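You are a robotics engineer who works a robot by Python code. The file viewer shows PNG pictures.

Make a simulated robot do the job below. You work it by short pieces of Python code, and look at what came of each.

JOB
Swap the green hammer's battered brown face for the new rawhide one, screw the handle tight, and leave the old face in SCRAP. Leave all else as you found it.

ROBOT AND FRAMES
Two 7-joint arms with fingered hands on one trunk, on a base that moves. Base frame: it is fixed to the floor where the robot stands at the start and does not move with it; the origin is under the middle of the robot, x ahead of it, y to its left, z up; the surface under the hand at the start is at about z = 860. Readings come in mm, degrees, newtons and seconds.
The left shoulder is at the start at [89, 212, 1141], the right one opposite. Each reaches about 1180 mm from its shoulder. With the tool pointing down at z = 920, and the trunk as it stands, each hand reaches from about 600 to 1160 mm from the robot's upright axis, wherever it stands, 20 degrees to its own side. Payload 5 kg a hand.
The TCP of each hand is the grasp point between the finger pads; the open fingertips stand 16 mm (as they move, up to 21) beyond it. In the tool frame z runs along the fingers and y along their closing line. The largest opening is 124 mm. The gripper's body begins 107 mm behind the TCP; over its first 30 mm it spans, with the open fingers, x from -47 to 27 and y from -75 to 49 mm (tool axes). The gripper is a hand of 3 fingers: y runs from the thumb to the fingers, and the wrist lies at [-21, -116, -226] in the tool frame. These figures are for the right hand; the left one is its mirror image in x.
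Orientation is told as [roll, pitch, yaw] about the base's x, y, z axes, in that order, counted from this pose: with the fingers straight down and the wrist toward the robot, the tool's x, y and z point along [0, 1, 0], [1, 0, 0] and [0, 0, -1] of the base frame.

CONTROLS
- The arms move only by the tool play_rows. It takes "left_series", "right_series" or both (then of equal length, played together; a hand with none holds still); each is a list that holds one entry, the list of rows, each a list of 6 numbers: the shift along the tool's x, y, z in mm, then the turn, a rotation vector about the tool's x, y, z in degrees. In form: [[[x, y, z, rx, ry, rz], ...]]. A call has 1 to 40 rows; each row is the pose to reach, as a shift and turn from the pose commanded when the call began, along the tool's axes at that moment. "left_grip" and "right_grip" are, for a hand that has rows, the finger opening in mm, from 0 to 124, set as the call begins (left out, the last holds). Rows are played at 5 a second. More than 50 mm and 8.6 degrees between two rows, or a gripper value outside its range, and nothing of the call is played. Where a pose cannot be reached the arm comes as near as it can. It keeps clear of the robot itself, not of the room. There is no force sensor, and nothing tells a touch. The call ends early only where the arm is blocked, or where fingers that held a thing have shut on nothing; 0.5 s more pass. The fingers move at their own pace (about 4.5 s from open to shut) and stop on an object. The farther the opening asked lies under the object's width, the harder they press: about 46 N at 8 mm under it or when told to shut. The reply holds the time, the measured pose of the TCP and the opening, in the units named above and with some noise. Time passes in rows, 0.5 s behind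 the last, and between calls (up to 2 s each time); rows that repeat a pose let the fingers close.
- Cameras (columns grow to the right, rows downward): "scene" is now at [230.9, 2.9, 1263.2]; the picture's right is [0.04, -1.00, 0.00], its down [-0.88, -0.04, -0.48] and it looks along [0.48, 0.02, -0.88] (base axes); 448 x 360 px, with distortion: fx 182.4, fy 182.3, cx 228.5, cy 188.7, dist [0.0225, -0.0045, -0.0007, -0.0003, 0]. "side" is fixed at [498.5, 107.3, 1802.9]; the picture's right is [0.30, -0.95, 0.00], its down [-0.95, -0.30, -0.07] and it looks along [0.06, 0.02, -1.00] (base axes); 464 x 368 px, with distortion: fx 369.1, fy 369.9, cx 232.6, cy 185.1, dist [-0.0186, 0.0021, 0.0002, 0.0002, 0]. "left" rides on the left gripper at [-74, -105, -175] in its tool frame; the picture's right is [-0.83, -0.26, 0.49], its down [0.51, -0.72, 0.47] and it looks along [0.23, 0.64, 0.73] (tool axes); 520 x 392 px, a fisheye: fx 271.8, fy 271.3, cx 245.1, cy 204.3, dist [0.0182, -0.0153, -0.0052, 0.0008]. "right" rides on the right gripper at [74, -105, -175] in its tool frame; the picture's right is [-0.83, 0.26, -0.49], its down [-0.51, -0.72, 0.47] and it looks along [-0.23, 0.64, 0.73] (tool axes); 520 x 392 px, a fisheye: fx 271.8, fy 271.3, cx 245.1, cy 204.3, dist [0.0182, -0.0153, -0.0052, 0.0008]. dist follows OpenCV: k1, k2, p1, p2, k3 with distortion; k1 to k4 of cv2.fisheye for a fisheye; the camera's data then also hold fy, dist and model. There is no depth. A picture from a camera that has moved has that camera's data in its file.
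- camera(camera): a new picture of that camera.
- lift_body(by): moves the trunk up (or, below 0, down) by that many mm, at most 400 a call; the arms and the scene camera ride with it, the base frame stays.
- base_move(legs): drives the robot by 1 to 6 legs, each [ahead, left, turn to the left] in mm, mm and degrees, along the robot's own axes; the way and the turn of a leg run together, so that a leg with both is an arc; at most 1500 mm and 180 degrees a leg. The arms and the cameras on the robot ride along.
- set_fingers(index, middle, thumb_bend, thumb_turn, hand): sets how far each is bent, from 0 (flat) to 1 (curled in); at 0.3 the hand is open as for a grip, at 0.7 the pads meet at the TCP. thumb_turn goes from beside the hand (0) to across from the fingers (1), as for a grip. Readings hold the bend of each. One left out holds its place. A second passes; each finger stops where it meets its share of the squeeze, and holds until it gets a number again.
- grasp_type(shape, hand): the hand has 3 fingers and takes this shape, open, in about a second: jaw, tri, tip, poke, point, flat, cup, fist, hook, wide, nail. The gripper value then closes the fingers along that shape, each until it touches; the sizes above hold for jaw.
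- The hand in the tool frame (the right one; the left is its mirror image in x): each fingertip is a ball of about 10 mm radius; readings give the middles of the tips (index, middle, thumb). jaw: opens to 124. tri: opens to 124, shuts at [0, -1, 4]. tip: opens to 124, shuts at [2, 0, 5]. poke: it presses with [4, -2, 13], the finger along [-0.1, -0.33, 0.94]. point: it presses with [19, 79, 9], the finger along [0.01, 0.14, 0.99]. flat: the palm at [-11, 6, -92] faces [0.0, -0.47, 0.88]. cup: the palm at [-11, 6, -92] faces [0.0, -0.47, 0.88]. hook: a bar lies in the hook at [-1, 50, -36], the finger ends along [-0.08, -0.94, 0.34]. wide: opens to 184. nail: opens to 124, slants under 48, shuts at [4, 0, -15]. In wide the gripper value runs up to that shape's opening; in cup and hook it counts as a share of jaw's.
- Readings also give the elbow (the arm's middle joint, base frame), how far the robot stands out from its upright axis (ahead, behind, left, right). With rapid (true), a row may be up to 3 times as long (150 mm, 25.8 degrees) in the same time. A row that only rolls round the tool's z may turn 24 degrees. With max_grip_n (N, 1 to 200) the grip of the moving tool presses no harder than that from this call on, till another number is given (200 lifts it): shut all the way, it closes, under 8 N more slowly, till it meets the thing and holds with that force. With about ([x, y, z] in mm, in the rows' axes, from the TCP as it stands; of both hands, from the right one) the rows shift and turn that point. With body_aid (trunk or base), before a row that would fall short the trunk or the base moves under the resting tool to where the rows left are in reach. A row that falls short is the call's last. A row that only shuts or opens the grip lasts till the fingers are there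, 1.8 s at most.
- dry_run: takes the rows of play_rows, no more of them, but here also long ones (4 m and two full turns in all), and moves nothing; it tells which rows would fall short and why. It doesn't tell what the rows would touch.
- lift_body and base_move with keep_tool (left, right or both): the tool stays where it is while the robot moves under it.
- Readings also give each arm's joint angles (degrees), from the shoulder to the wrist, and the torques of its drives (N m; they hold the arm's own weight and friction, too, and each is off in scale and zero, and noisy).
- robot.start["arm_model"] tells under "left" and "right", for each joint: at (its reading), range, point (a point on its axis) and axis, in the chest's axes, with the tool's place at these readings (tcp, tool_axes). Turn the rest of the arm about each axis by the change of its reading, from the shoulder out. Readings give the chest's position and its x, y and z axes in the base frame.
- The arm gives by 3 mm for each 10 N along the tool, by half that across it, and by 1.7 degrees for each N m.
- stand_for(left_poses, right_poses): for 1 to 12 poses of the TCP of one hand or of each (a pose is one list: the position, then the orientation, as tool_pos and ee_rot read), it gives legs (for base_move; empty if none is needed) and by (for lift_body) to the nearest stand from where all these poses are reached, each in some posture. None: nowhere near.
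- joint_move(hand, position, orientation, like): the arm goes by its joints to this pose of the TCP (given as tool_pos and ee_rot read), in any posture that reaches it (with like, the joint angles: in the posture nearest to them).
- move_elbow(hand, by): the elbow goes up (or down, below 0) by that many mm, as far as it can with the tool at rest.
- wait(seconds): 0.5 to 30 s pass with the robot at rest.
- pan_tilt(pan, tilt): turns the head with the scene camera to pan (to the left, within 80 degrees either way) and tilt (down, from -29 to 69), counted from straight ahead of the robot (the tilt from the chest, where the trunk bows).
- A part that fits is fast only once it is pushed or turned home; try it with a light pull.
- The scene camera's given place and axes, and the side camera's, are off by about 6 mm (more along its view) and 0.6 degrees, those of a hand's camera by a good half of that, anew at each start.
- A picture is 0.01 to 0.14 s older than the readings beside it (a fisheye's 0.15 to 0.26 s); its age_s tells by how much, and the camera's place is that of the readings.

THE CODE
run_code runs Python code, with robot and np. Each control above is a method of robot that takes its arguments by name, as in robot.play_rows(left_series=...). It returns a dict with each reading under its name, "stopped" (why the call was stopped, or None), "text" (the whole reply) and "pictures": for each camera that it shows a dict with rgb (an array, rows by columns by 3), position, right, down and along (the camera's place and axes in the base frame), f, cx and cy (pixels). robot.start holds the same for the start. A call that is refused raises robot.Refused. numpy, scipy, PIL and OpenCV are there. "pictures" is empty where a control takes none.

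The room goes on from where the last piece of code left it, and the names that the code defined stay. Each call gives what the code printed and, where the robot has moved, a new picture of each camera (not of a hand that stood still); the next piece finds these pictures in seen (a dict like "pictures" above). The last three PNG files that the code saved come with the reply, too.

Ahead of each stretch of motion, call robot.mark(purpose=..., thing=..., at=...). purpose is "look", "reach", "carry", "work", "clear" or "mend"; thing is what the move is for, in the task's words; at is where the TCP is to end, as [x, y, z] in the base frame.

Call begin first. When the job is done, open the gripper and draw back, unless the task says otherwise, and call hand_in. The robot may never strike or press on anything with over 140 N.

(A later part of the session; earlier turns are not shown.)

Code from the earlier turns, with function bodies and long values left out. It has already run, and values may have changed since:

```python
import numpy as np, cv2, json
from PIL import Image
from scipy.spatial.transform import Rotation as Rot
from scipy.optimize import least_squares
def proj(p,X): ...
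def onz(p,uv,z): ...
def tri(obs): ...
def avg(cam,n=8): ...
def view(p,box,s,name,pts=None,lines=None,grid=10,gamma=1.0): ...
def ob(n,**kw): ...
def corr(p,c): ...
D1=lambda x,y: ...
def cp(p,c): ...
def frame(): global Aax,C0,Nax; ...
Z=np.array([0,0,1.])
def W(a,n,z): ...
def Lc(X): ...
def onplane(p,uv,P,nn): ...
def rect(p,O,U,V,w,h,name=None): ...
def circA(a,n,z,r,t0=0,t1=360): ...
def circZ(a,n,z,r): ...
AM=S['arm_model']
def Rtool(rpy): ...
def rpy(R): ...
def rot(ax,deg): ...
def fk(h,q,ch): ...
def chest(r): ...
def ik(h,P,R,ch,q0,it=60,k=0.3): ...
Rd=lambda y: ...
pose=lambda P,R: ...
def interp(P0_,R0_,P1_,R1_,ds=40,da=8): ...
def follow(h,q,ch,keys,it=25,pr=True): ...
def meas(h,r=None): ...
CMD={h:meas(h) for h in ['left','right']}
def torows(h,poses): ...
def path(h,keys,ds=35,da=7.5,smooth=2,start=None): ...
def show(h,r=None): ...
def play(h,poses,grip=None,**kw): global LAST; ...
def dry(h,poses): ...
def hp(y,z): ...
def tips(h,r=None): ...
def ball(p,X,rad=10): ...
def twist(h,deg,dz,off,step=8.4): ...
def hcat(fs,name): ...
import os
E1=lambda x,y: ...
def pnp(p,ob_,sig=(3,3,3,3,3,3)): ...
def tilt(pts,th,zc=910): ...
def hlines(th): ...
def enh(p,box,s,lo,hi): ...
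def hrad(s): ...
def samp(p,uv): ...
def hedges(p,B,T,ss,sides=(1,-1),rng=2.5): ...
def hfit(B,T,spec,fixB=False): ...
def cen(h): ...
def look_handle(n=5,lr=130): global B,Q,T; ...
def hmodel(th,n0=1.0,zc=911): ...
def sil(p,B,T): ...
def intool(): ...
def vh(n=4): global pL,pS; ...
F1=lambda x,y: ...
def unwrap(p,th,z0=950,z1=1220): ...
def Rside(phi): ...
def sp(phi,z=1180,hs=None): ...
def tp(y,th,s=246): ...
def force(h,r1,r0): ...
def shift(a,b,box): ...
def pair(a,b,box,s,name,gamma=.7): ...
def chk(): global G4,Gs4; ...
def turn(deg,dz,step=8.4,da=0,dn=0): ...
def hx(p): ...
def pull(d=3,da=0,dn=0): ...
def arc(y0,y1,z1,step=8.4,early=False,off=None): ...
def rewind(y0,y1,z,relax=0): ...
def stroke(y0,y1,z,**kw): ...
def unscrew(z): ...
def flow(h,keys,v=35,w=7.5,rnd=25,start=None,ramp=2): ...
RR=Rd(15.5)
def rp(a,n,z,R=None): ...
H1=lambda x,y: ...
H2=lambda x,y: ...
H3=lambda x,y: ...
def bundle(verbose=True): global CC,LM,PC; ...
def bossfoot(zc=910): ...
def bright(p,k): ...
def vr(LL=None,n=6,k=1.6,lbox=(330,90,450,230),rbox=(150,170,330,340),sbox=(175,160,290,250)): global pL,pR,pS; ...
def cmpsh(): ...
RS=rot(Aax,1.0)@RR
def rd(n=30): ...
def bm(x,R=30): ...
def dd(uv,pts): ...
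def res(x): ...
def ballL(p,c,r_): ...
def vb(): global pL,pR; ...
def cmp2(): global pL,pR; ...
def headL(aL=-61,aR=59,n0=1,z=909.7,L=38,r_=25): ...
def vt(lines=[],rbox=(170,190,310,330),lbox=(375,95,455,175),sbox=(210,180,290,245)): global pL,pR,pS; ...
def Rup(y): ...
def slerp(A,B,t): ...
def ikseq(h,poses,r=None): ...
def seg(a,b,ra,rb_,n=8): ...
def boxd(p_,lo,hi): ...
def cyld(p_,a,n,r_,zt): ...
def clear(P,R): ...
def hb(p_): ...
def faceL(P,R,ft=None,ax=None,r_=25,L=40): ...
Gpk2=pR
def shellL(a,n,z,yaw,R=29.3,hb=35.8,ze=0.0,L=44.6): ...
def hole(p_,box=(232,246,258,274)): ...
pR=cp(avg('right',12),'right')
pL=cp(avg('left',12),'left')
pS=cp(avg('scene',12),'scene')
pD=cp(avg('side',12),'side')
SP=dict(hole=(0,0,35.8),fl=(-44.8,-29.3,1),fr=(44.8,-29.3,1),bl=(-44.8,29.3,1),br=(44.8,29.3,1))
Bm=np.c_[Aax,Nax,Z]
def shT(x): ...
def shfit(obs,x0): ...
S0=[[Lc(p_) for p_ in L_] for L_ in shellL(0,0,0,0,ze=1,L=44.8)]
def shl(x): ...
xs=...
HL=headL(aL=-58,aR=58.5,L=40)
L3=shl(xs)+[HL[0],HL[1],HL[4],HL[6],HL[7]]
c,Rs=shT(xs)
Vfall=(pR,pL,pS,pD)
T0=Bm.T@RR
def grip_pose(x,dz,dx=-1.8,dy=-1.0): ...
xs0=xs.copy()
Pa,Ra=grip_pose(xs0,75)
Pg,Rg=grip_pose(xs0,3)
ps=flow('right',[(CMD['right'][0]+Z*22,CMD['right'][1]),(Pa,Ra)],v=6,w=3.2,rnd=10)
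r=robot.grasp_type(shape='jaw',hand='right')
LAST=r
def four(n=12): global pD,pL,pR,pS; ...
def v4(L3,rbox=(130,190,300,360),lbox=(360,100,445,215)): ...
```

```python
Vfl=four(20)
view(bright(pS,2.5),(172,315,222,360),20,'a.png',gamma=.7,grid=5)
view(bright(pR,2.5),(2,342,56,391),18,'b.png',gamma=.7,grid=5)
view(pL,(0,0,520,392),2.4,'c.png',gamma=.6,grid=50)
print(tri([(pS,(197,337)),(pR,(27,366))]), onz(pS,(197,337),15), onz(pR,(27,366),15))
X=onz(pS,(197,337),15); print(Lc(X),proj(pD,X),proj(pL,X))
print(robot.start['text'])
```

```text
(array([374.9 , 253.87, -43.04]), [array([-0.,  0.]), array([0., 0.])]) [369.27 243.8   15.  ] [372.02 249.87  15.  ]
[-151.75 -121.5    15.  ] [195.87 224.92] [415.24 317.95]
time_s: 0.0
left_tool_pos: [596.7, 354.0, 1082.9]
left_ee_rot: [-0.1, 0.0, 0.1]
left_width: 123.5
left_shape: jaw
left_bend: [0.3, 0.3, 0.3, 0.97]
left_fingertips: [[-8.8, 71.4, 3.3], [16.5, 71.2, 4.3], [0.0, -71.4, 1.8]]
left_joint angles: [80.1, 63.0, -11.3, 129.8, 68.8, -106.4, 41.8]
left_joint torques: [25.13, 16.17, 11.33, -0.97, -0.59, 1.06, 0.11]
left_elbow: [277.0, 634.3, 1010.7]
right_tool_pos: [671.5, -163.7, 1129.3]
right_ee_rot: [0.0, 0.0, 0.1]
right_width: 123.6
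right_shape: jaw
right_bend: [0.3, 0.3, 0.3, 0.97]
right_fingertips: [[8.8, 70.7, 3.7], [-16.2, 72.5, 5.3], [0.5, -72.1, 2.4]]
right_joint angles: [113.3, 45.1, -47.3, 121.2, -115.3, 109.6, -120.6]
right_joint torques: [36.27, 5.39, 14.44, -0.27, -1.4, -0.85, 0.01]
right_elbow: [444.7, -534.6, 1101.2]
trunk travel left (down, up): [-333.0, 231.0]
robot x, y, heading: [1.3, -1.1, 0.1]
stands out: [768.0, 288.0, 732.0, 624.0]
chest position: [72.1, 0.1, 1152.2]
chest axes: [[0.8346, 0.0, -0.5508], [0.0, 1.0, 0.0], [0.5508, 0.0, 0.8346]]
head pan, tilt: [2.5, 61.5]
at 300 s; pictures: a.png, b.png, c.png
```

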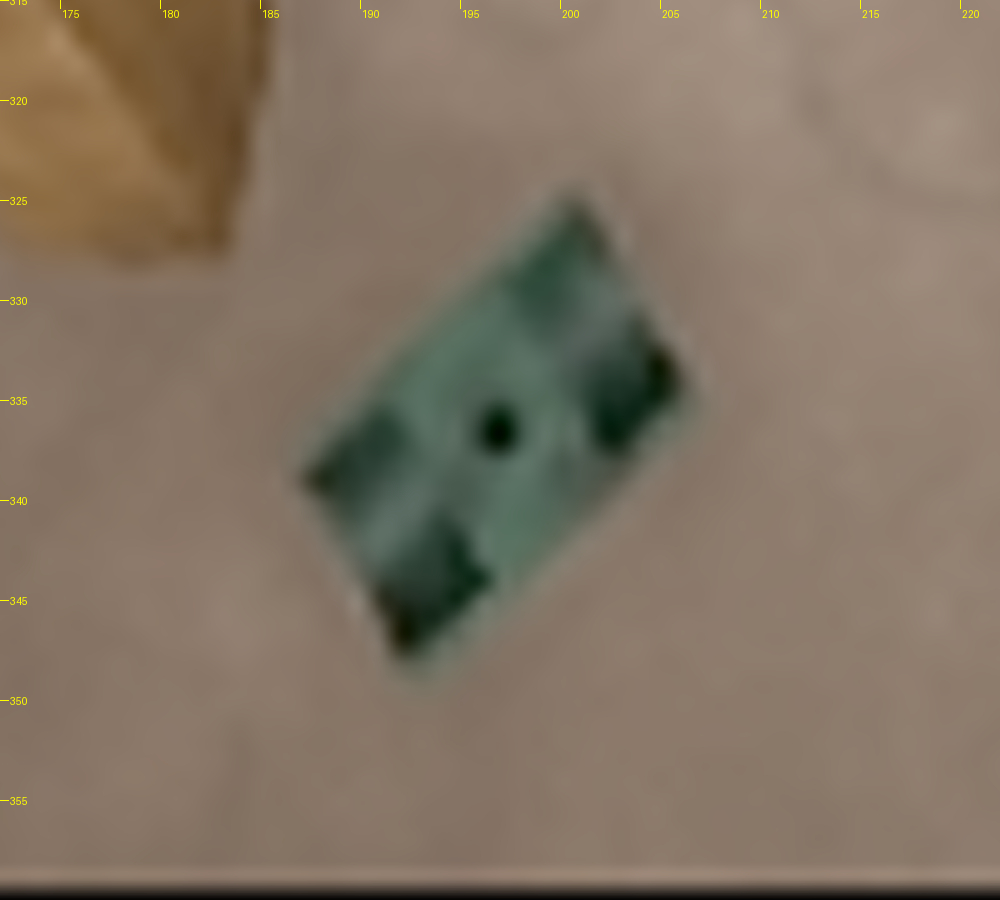

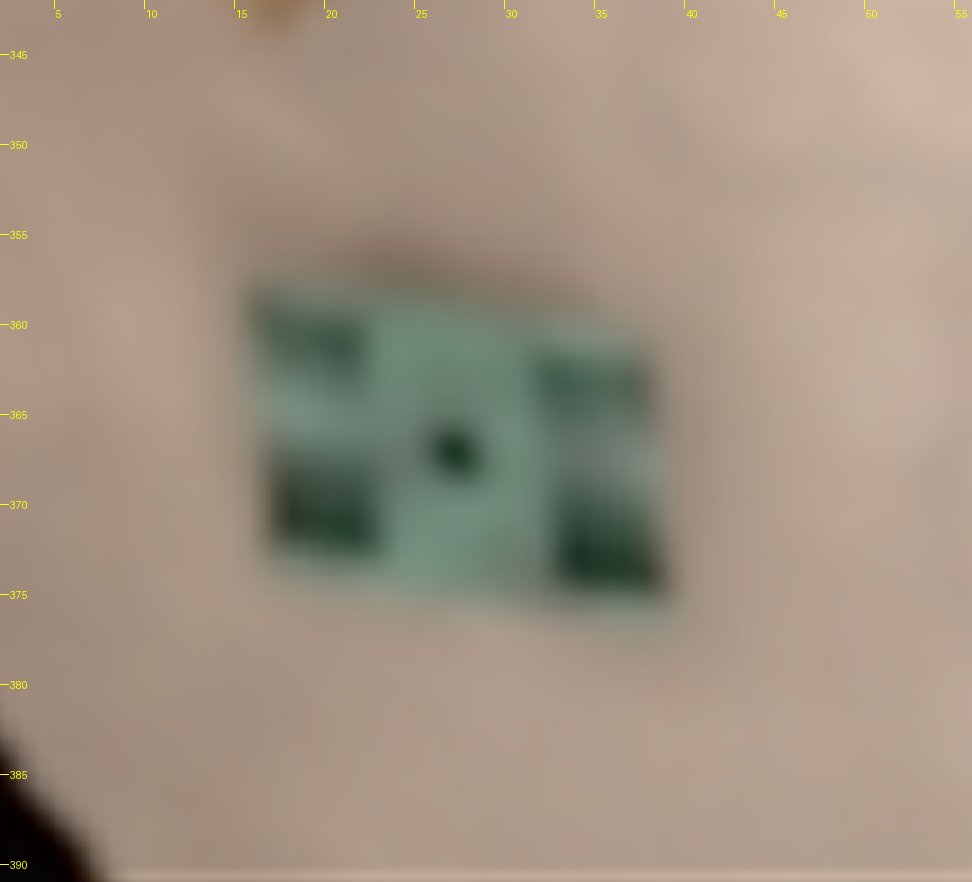

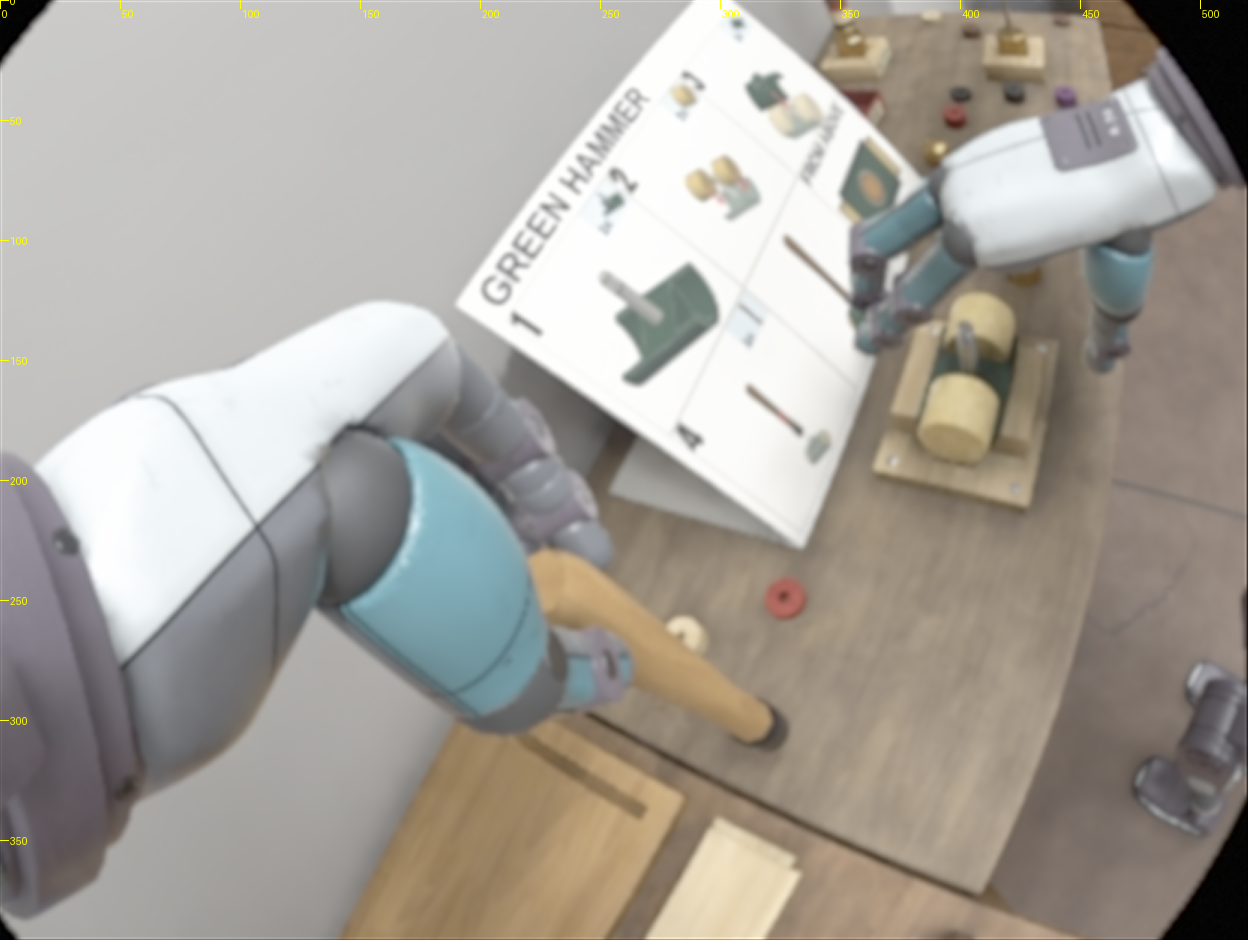

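```python
for p_,uvs in ((pS,[(196.9,336.5),(189.5,344),(203.7,329.3)]),(pR,[(27.1,367),(15.8,365.5),(39,368.5)])):
    X=[onz(p_,uv,35) for uv in uvs]; d=X[2]-X[1]; print(X[0],np.linalg.norm(d),np.degrees(np.arctan2(d[1],d[0])))
for h in ('left','right'):
    try: print(h,robot.stand_for(**{h+'_poses':[[370,245,30,0,0,-25],[370,245,200,0,0,-25]]})['text'])
    except Exception as e: print(e)
print(AM['left']); print(LAST['text'])
view(pD,(0,0,464,368),2.6,'a.png',gamma=.6,grid=50); view(pS,(0,0,448,360),2.8,'b.png',gamma=.5,grid=50); view(pR,(0,0,260,200),5,'c.png',gamma=.6,grid=10)
```

```text
[369.   241.75  35.  ] 90.56841261430297 -30.489212357297514
[369.18 245.27  35.  ] 91.15625524498687 -31.561048183111744
left legs: []
by: -200.0
right legs: [[0.0, 75.0, 0.0]]
by: -300.0
{'at': [80.13, 63.02, -11.27, 129.82, 68.78, -106.37, 41.76], 'range': [[-66.0, 170.0], [-23.0, 147.0], [-147.0, 147.0], [2.0, 144.0], [-164.0, 164.0], [-115.0, 115.0], [-172.0, 172.0]], 'point': [[20.0, 127.9, 0.0], [20.0, 211.7, 0.0], [84.1, 339.6, -11.2], [246.0, 634.9, -3.6], [262.5, 567.2, 124.5], [254.9, 375.3, 355.4], [306.7, 375.3, 337.0]], 'axis': [[0.0, -1.0, 0.0], [0.1713, 0.0, 0.9852], [-0.4469, -0.8912, 0.0777], [0.8276, -0.4449, -0.3423], [0.0254, 0.6388, -0.7689], [-0.2232, -0.7462, -0.6272], [-0.9421, -0.0001, 0.3353]], 'slides': [False, False, False, False, False, False, False], 'tcp': [475.7, 354.0, 230.9], 'tool_axes': [[-0.0002, 1.0, -0.0003], [0.8347, 0.0004, 0.5506], [0.5506, -0.0002, -0.8347]]}
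time_s: 299.9
left_tool_pos: [506.2, 410.5, 1129.7]
left_ee_rot: [0.0, 0.1, -24.8]
left_width: 25.4
left_shape: jaw
left_bend: [0.62, 0.63, 0.63, 1.0]
left_fingertips: [[-8.5, 21.5, 5.4], [14.9, 22.5, 4.5], [0.6, -20.8, 2.4]]
left_joint angles: [145.4, 94.6, -78.5, 127.9, 102.4, -80.7, 11.9]
left_joint torques: [13.6, -11.41, 14.09, -5.59, -0.03, 1.54, 0.18]
left_elbow: [82.0, 691.6, 1146.4]
right_tool_pos: [489.6, 162.6, 1008.0]
right_ee_rot: [-8.9, -15.7, 31.0]
right_width: 112.5
right_shape: jaw
right_bend: [0.3, 0.36, 0.34, 0.97]
right_fingertips: [[8.6, 69.3, 3.6], [-15.0, 63.0, 4.3], [-0.2, -71.9, 2.1]]
right_joint angles: [139.7, 14.7, -92.5, 139.2, -130.4, 92.1, -85.5]
right_joint torques: [32.6, 3.79, 15.5, -3.73, -1.95, 0.28, 0.21]
right_elbow: [543.9, -297.4, 1271.2]
trunk travel left (down, up): [-331.0, 232.0]
robot x, y, heading: [1.3, -1.1, 0.1]
stands out: [634.0, 288.0, 772.0, 380.0]
chest position: [73.5, 0.7, 1150.5]
chest axes: [[0.8339, -0.0001, -0.552], [0.0, 1.0, -0.0001], [0.552, 0.0001, 0.8339]]
head pan, tilt: [17.9, 42.1]
at 300 s; pictures: scene, side, a.png, b.png, c.png
```

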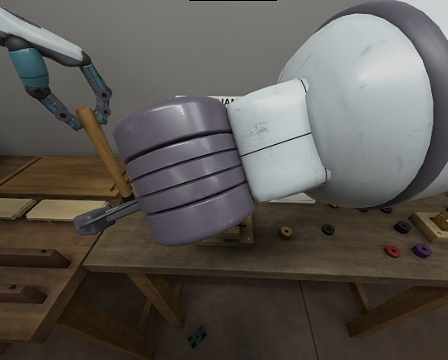

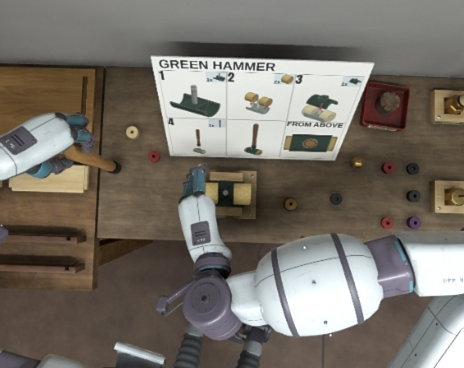

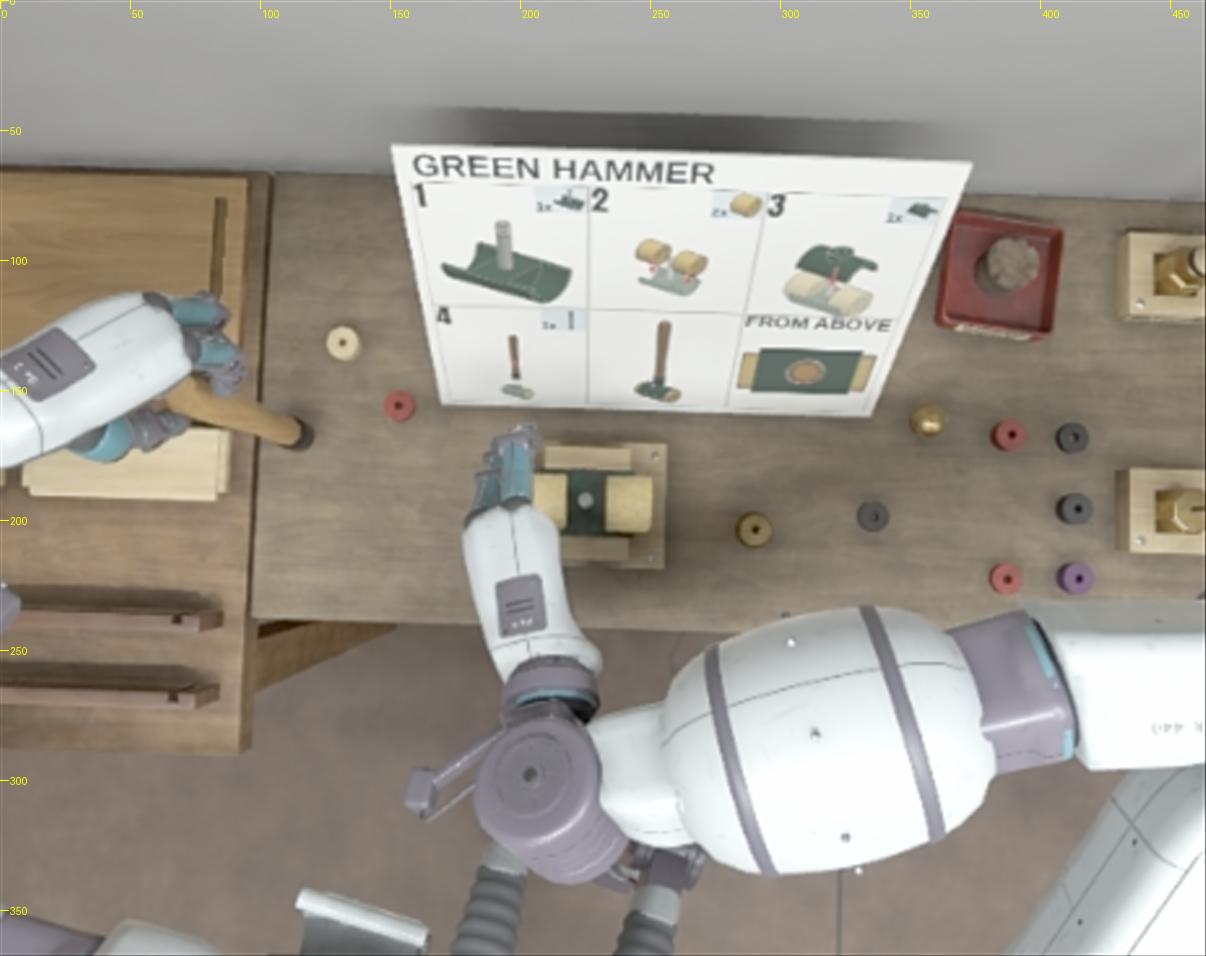

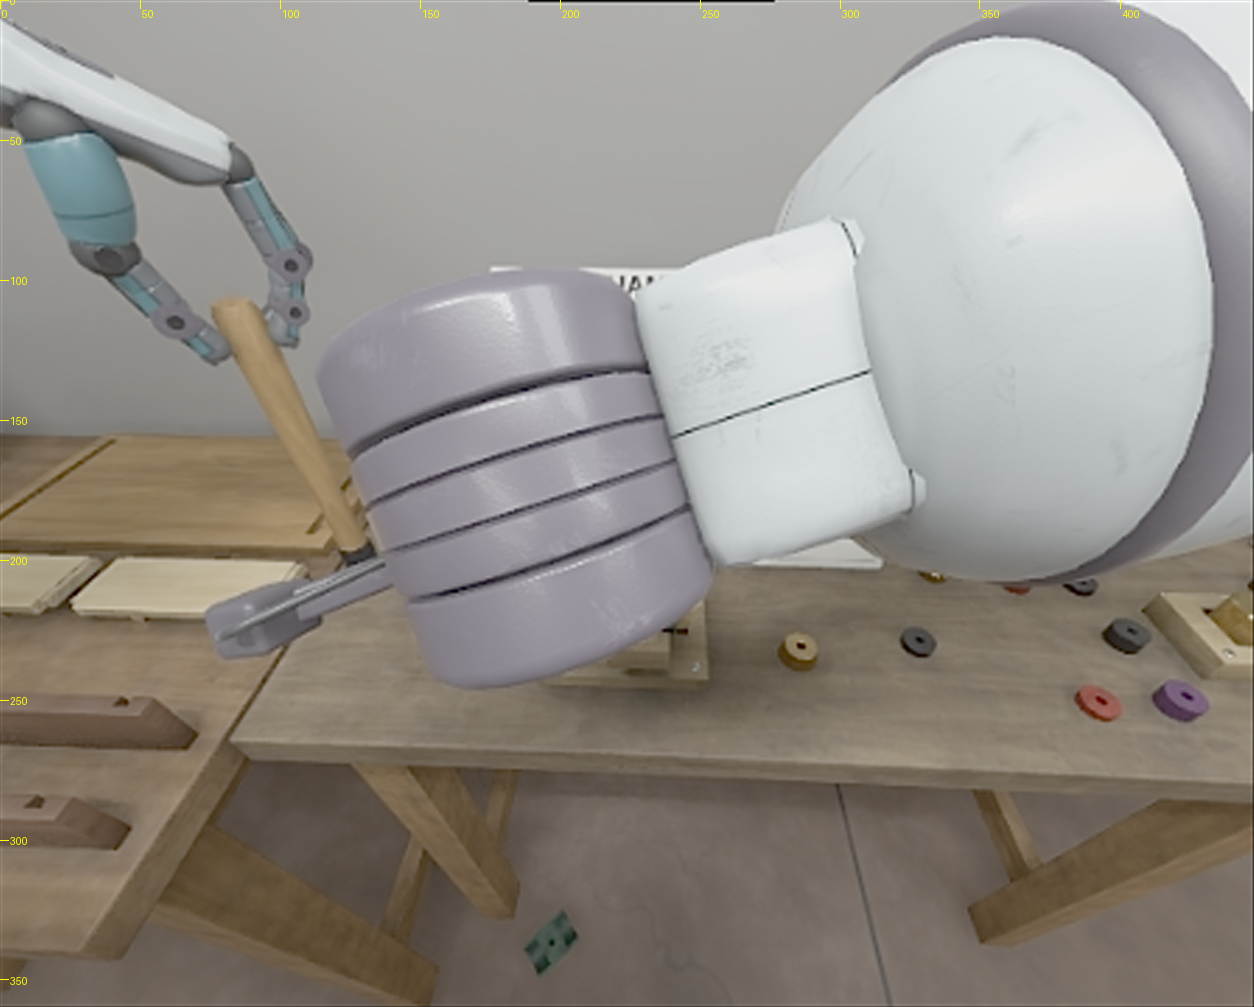

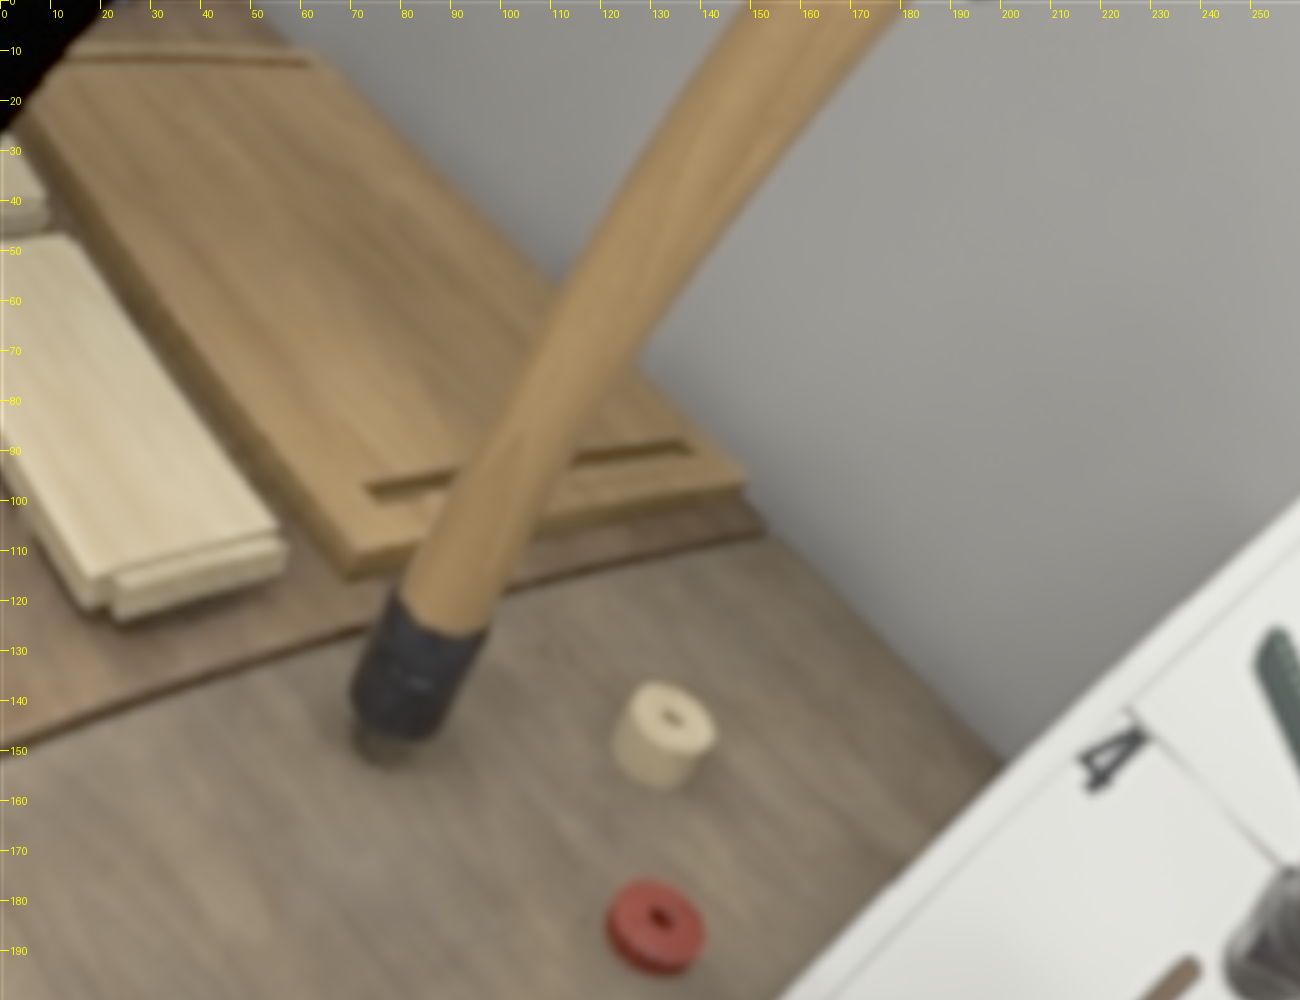

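```python
def hL(top,bot,rt=15,rb_=16):
    d=(top-bot)/np.linalg.norm(top-bot); u=np.cross(d,Nax); u/=np.linalg.norm(u); v=np.cross(d,u); tt=np.linspace(0,2*np.pi,40)
    return [[c+r_*(np.cos(t)*u+np.sin(t)*v) for t in tt] for c,r_ in ((top,rt),(bot,rb_),(bot+d*32,rb_),(bot+d*150,rt))]
def montage(items,name,H=700,gamma=.6):
    ims=[]
    for p_,box,L_ in items:
        view(p_,box,H/(box[3]-box[1]),'t1.png',gamma=gamma,lines=L_); im=np.array(Image.open('t1.png')); ims.append(im[:H-1])
    os.remove('t1.png'); Image.fromarray(np.hstack(ims)).save(name)
P,R=meas('left'); top=P+R@np.array([3.3,1.5,-24]); bot=top-Z*271; print(Lc(top),Lc(bot))
H_=hL(top,bot)
montage([(Vfall[2],(65,95,150,215),H_),(pD,(50,130,130,185),H_)],'a.png')
montage([(pL,(210,220,340,320),H_)],'b.png',H=900)
montage([(pR,(55,90,120,165),H_),(Gpk2,(50,100,115,175),H_)],'c.png')
```

```text
[-277.3    58.33 1153.7 ] [-277.3    58.33  882.7 ]
at 300 s; pictures: a.png, b.png, c.png
```

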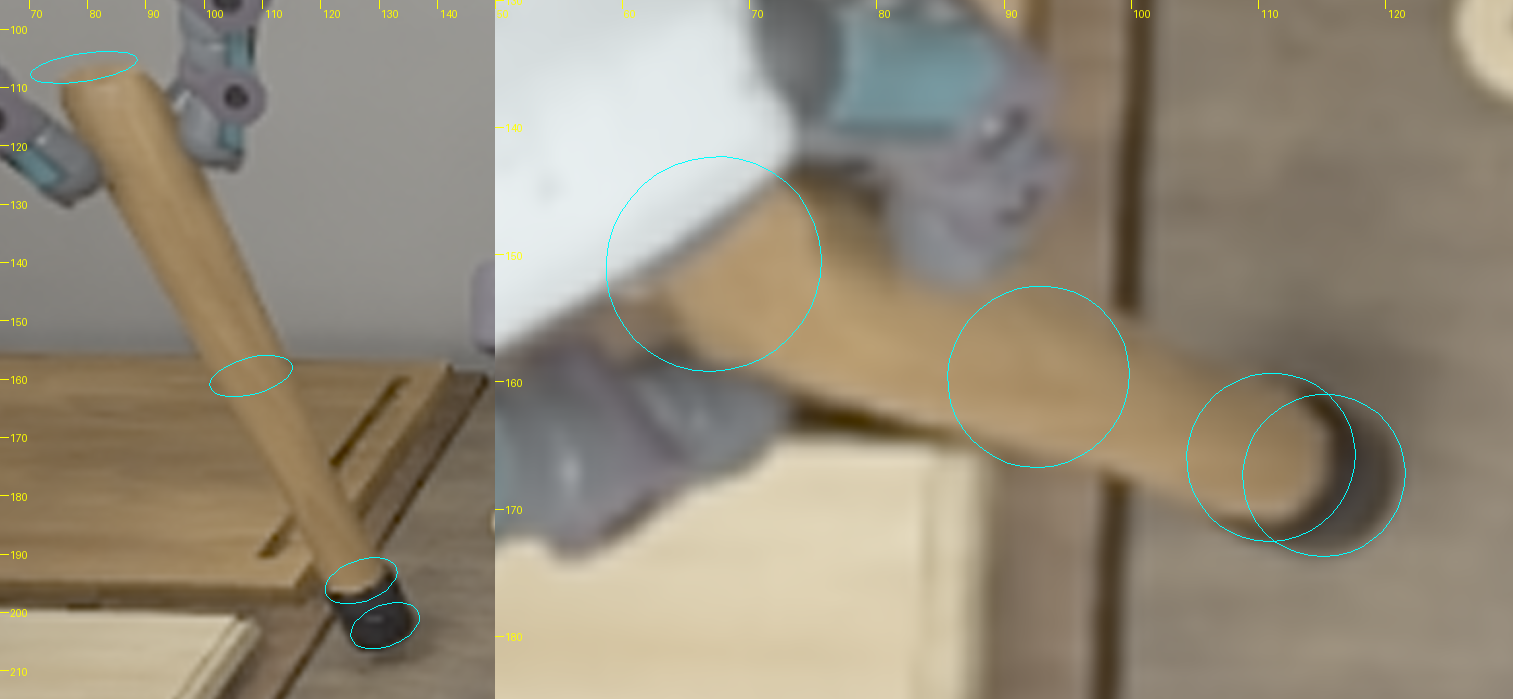

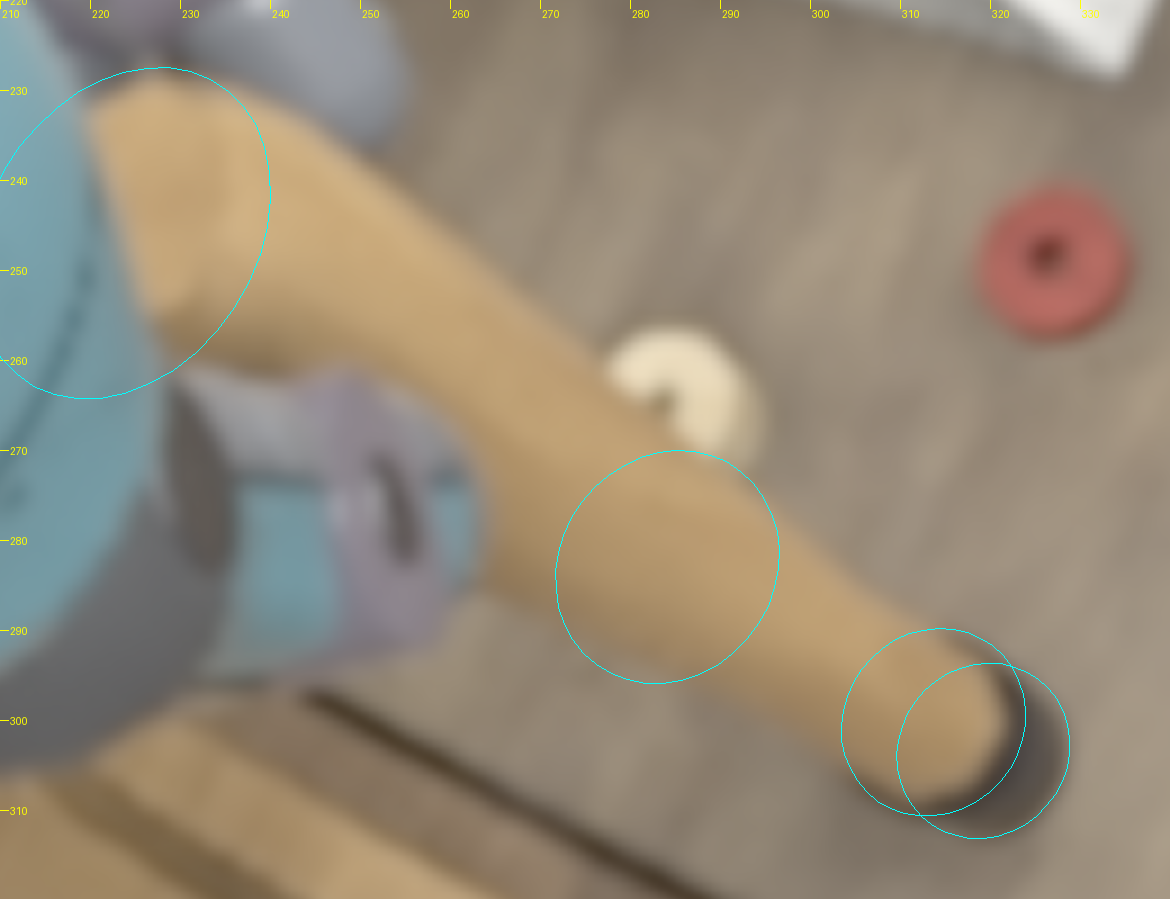

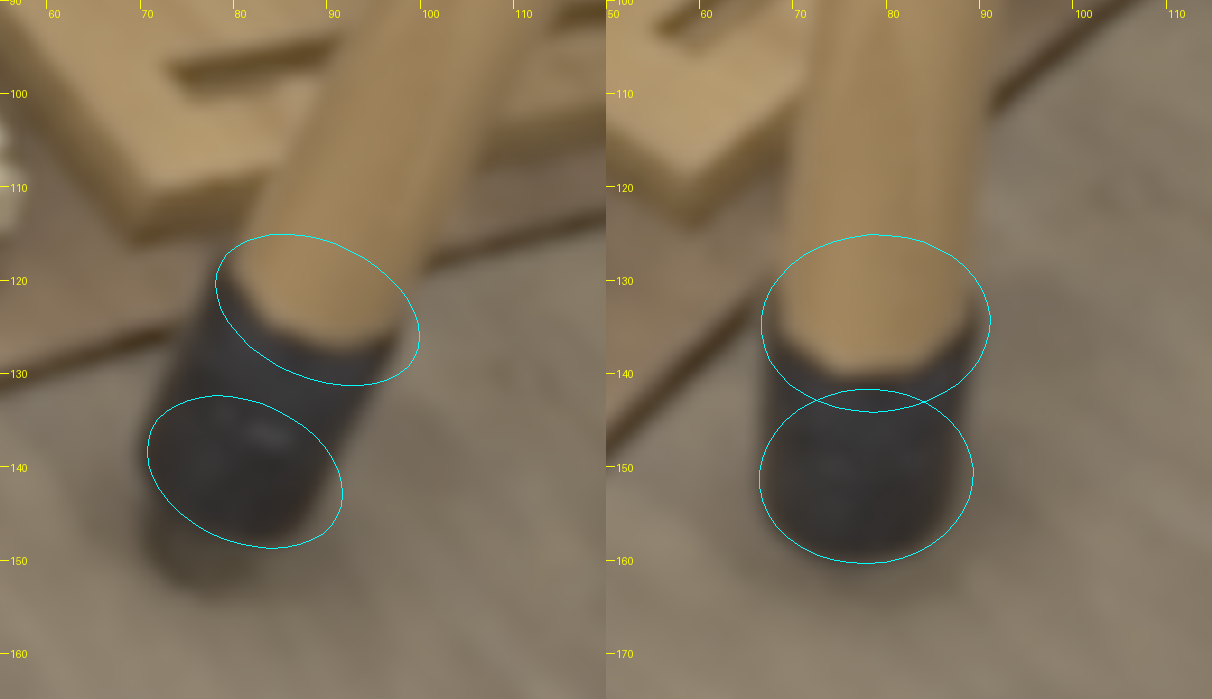

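```python
RPARK=(np.array([600.,-200,1090]),Rd(15))
robot.mark(purpose='mend',thing="upper shell, fallen to the floor",at=list(RPARK[0]))
r=play('right',flow('right',[(W(-20,-35,1060),slerp(Ra,RS,.3)),RPARK],v=38,rnd=25,ramp=3)); r0=r
GH=pL
LP,LR=CMD['left']; print(Lc(LP))
robot.mark(purpose='mend',thing="handle",at=list(LP-Z*23.5))
r=play('left',[(LP-Z*d,LR) for d in (2,6,10,14,17,19.5,21.5,22.7,23.5,23.5)]); force('left',r,r0)
four(8); P,R=meas('left'); top=P+R@np.array([3.3,1.5,-24]); bot=top.copy(); bot[2]=860; H_=hL(top,bot)
print(shift(GH,pL,(222,226,250,258)),shift(GH,pL,(312,292,330,314)))
montage([(pS,(65,95,150,220),H_),(pD,(55,130,135,185),H_)],'a.png'); montage([(pL,(210,220,340,320),H_)],'b.png',H=800)
```

```text
right t 303.3 stop None loc [ 337.27  -16.67 1089.2 ] rpy [0.2, -0.1, 15.1] d [-0.31  1.12 -0.8 ] drot [ 0.22 -0.04  0.1 ] w 122.5
   tips [[8.6, 69.3, 3.6], [-16.1, 70.9, 4.5], [-0.2, -71.9, 2.1]] q [139.4, 66.4, -81.7, 131.7, -98.7, 79.3, -127.7] tq [25.32, -3.33, 15.2, -2.77, -1.43, -0.77, 0.2] chest [73.4, 0.6, 1150.7]
[-275.   55. 1130.]
left t 305.4 stop None loc [-276.13   56.36 1108.8 ] rpy [0.1, 0.0, -24.8] d [-1.13  1.36  2.3 ] drot [ 0.09 -0.04  0.2 ] w 25.4
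   tips [[-8.5, 21.5, 5.4], [14.9, 22.5, 4.5], [0.6, -20.8, 2.4]] q [143.4, 96.0, -79.4, 129.2, 101.0, -78.1, 11.3] tq [9.97, -10.61, 11.79, -4.61, 0.02, 0.69, 0.01] chest [73.0, 0.4, 1150.8]
dtq [-3.48  1.5  -2.67  0.87  0.06 -0.77 -0.14] F(a,n,z) by hand [-0.28 -0.14 -6.38] Mz(tool) 0.06
[-0.22 -0.21] [ 0.58 -0.23]
at 305 s; pictures: scene, right, left, side, a.png, b.png
```

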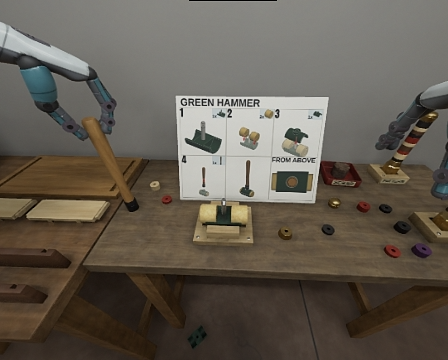

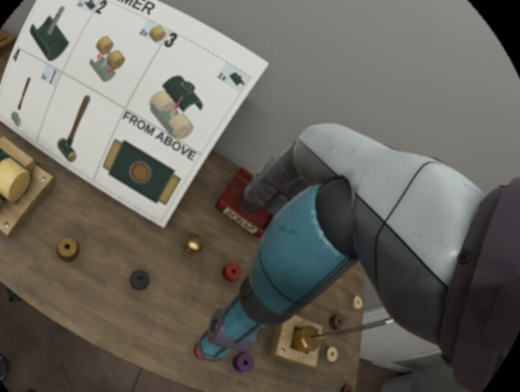

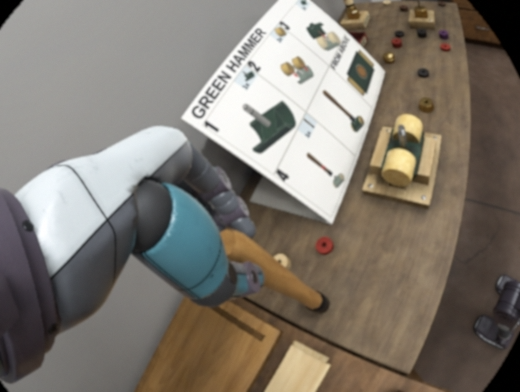

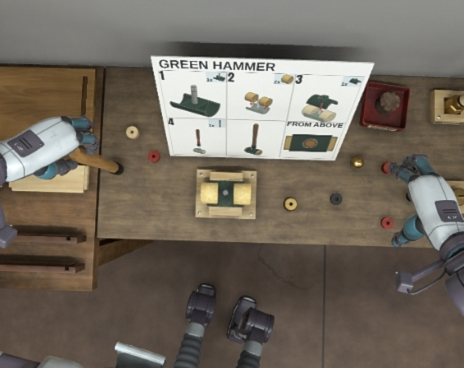

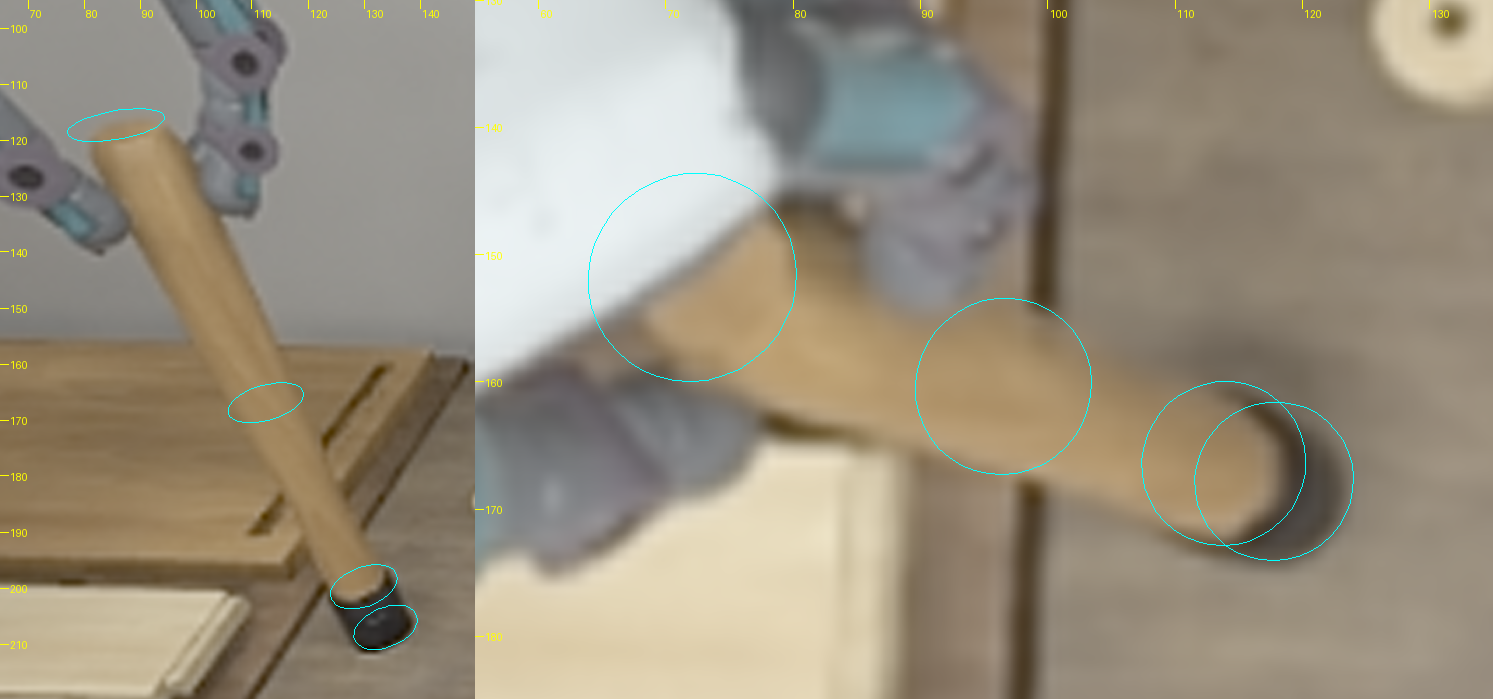

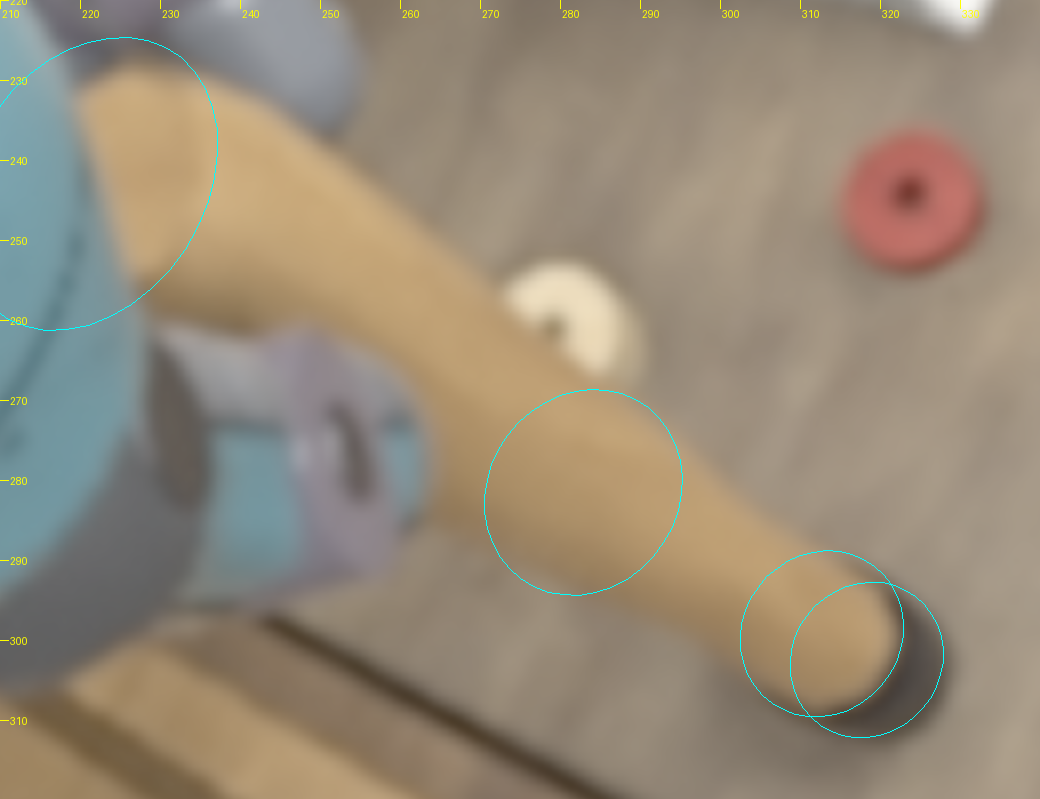

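```python
GHdown=pL; GHdownS=pS
HSTAND=(LP-Z*21.8,LR)
r=play('left',[(LP-Z*22.7,LR)]+[HSTAND]*7,grip=52)
four(8); GHopen=pL; print(shift(GHdown,pL,(222,226,250,258)),shift(GHdown,pL,(312,292,330,314)),shift(GHdownS,pS,(100,150,125,190)))
montage([(pS,(65,95,150,220),H_),(pL,(200,210,340,330),None)],'a.png')
```

```text
left t 308.2 stop None loc [-277.2    56.24 1108.3 ] rpy [0.1, 0.1, -24.8] d [-2.2   1.24  0.1 ] drot [0.13 0.05 0.2 ] w 52.9
   tips [[-8.3, 34.6, 4.6], [14.8, 35.7, 4.2], [0.0, -37.3, 3.0]] q [143.2, 96.0, -79.4, 129.2, 101.0, -78.1, 11.4] tq [12.14, -10.88, 13.26, -4.68, -0.03, 1.29, 0.06] chest [73.3, 0.6, 1150.7]
[0.67 3.41] [0.38 0.11] [-0.58  0.38]
at 308 s; pictures: scene, left, side, a.png
```

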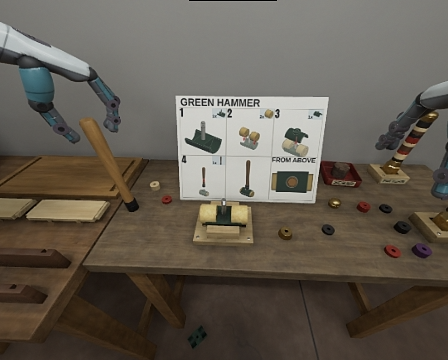

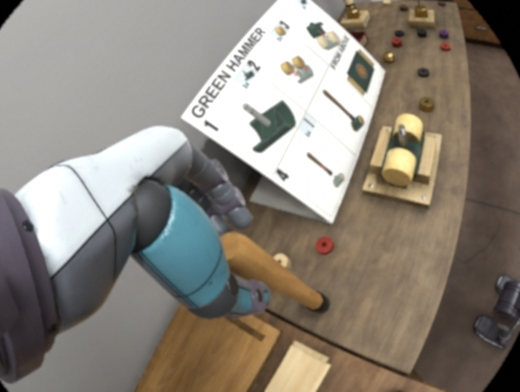

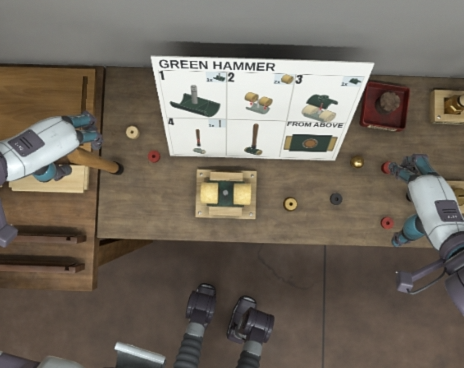

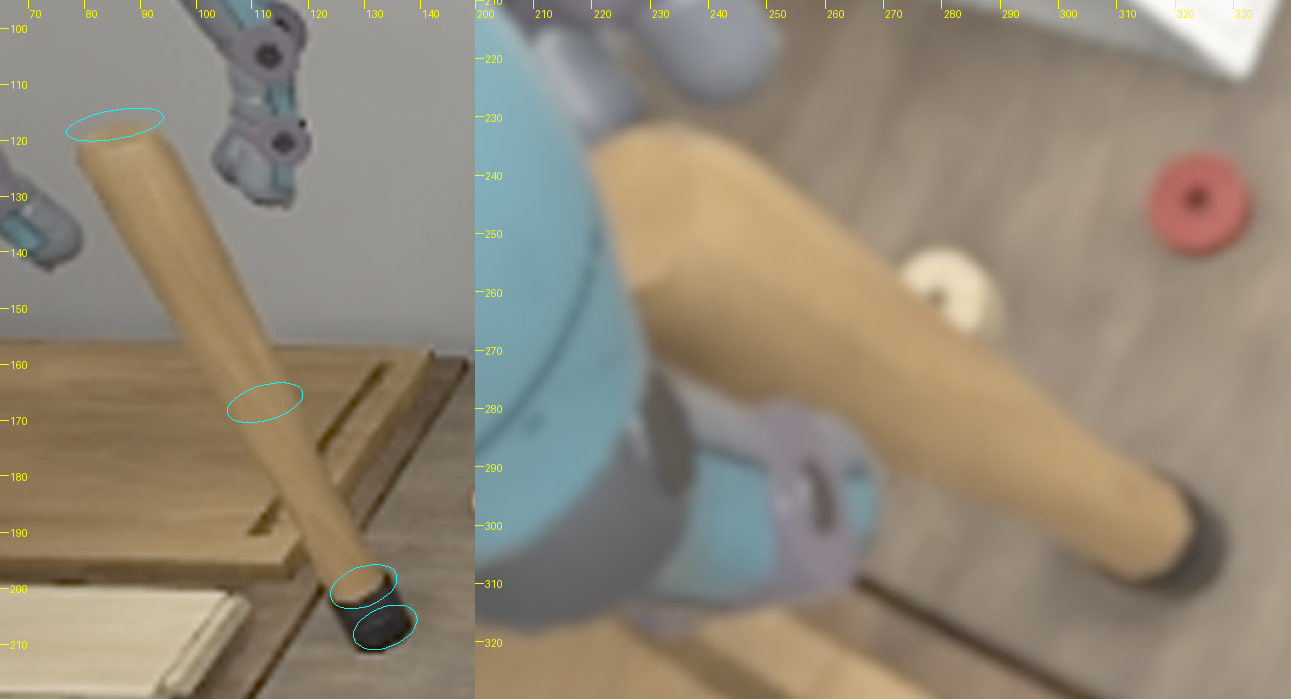

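```python
robot.mark(purpose='clear',thing="handle",at=list(HSTAND[0]+Z*95))
r=play('left',flow('left',[(HSTAND[0]+Z*95,LR)],v=14,rnd=0,ramp=3)+[(HSTAND[0]+Z*95,LR)])
four(10); Vstand=(pR,pL,pS,pD)
for nm,p_,uv,z in [('main leg foot fr',pS,(183.5,328),0),('main leg foot br',pS,(186,316),0),('main leg foot fl',pS,(172,327),0),('left leg foot br',pS,(157,347),0),('left leg foot fr',pS,(154,360),0),('left bench corner',pD,(93,290),860),('left bench corner',pS,(30,341),860),('right leg foot',pS,(350,337),0),('right leg foot',pS,(346,324),0)]:
    X=onz(p_,uv,z); print(nm,X.round(0),Lc(X).round(0))
view(pS,(0,240,260,360),5.5,'a.png',gamma=.5)
```

```text
left t 310.5 stop None loc [-275.14   55.46 1204.1 ] rpy [0.1, 0.0, -24.8] d [-0.14  0.46  0.9 ] drot [ 0.09 -0.04  0.2 ] w 52.9
   tips [[-8.3, 34.6, 4.6], [14.8, 35.7, 4.2], [0.0, -37.3, 3.0]] q [146.2, 89.2, -70.4, 122.4, 106.1, -88.6, 13.7] tq [14.31, -11.57, 11.97, -6.05, -0.12, 1.18, 0.16] chest [73.3, 0.5, 1150.7]
main leg foot fr [384. 336.   0.] [-236.  -83.    0.]
main leg foot br [438. 349.   0.] [-234.  -27.    0.]
main leg foot fl [369. 400.   0.] [-302.  -81.    0.]
left leg foot br [270. 431.   0.] [-358. -167.    0.]
left leg foot fr [223. 416.   0.] [-357. -217.    0.]
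left bench corner [199. 377. 860.] [-326. -250.  860.]
left bench corner [193. 376. 860.] [-327. -256.  860.]
right leg foot [ 628. -548.    0.] [680. -84.   0.]
right leg foot [ 684. -536.    0.] [684. -26.   0.]
at 311 s; pictures: scene, left, side, a.png
```

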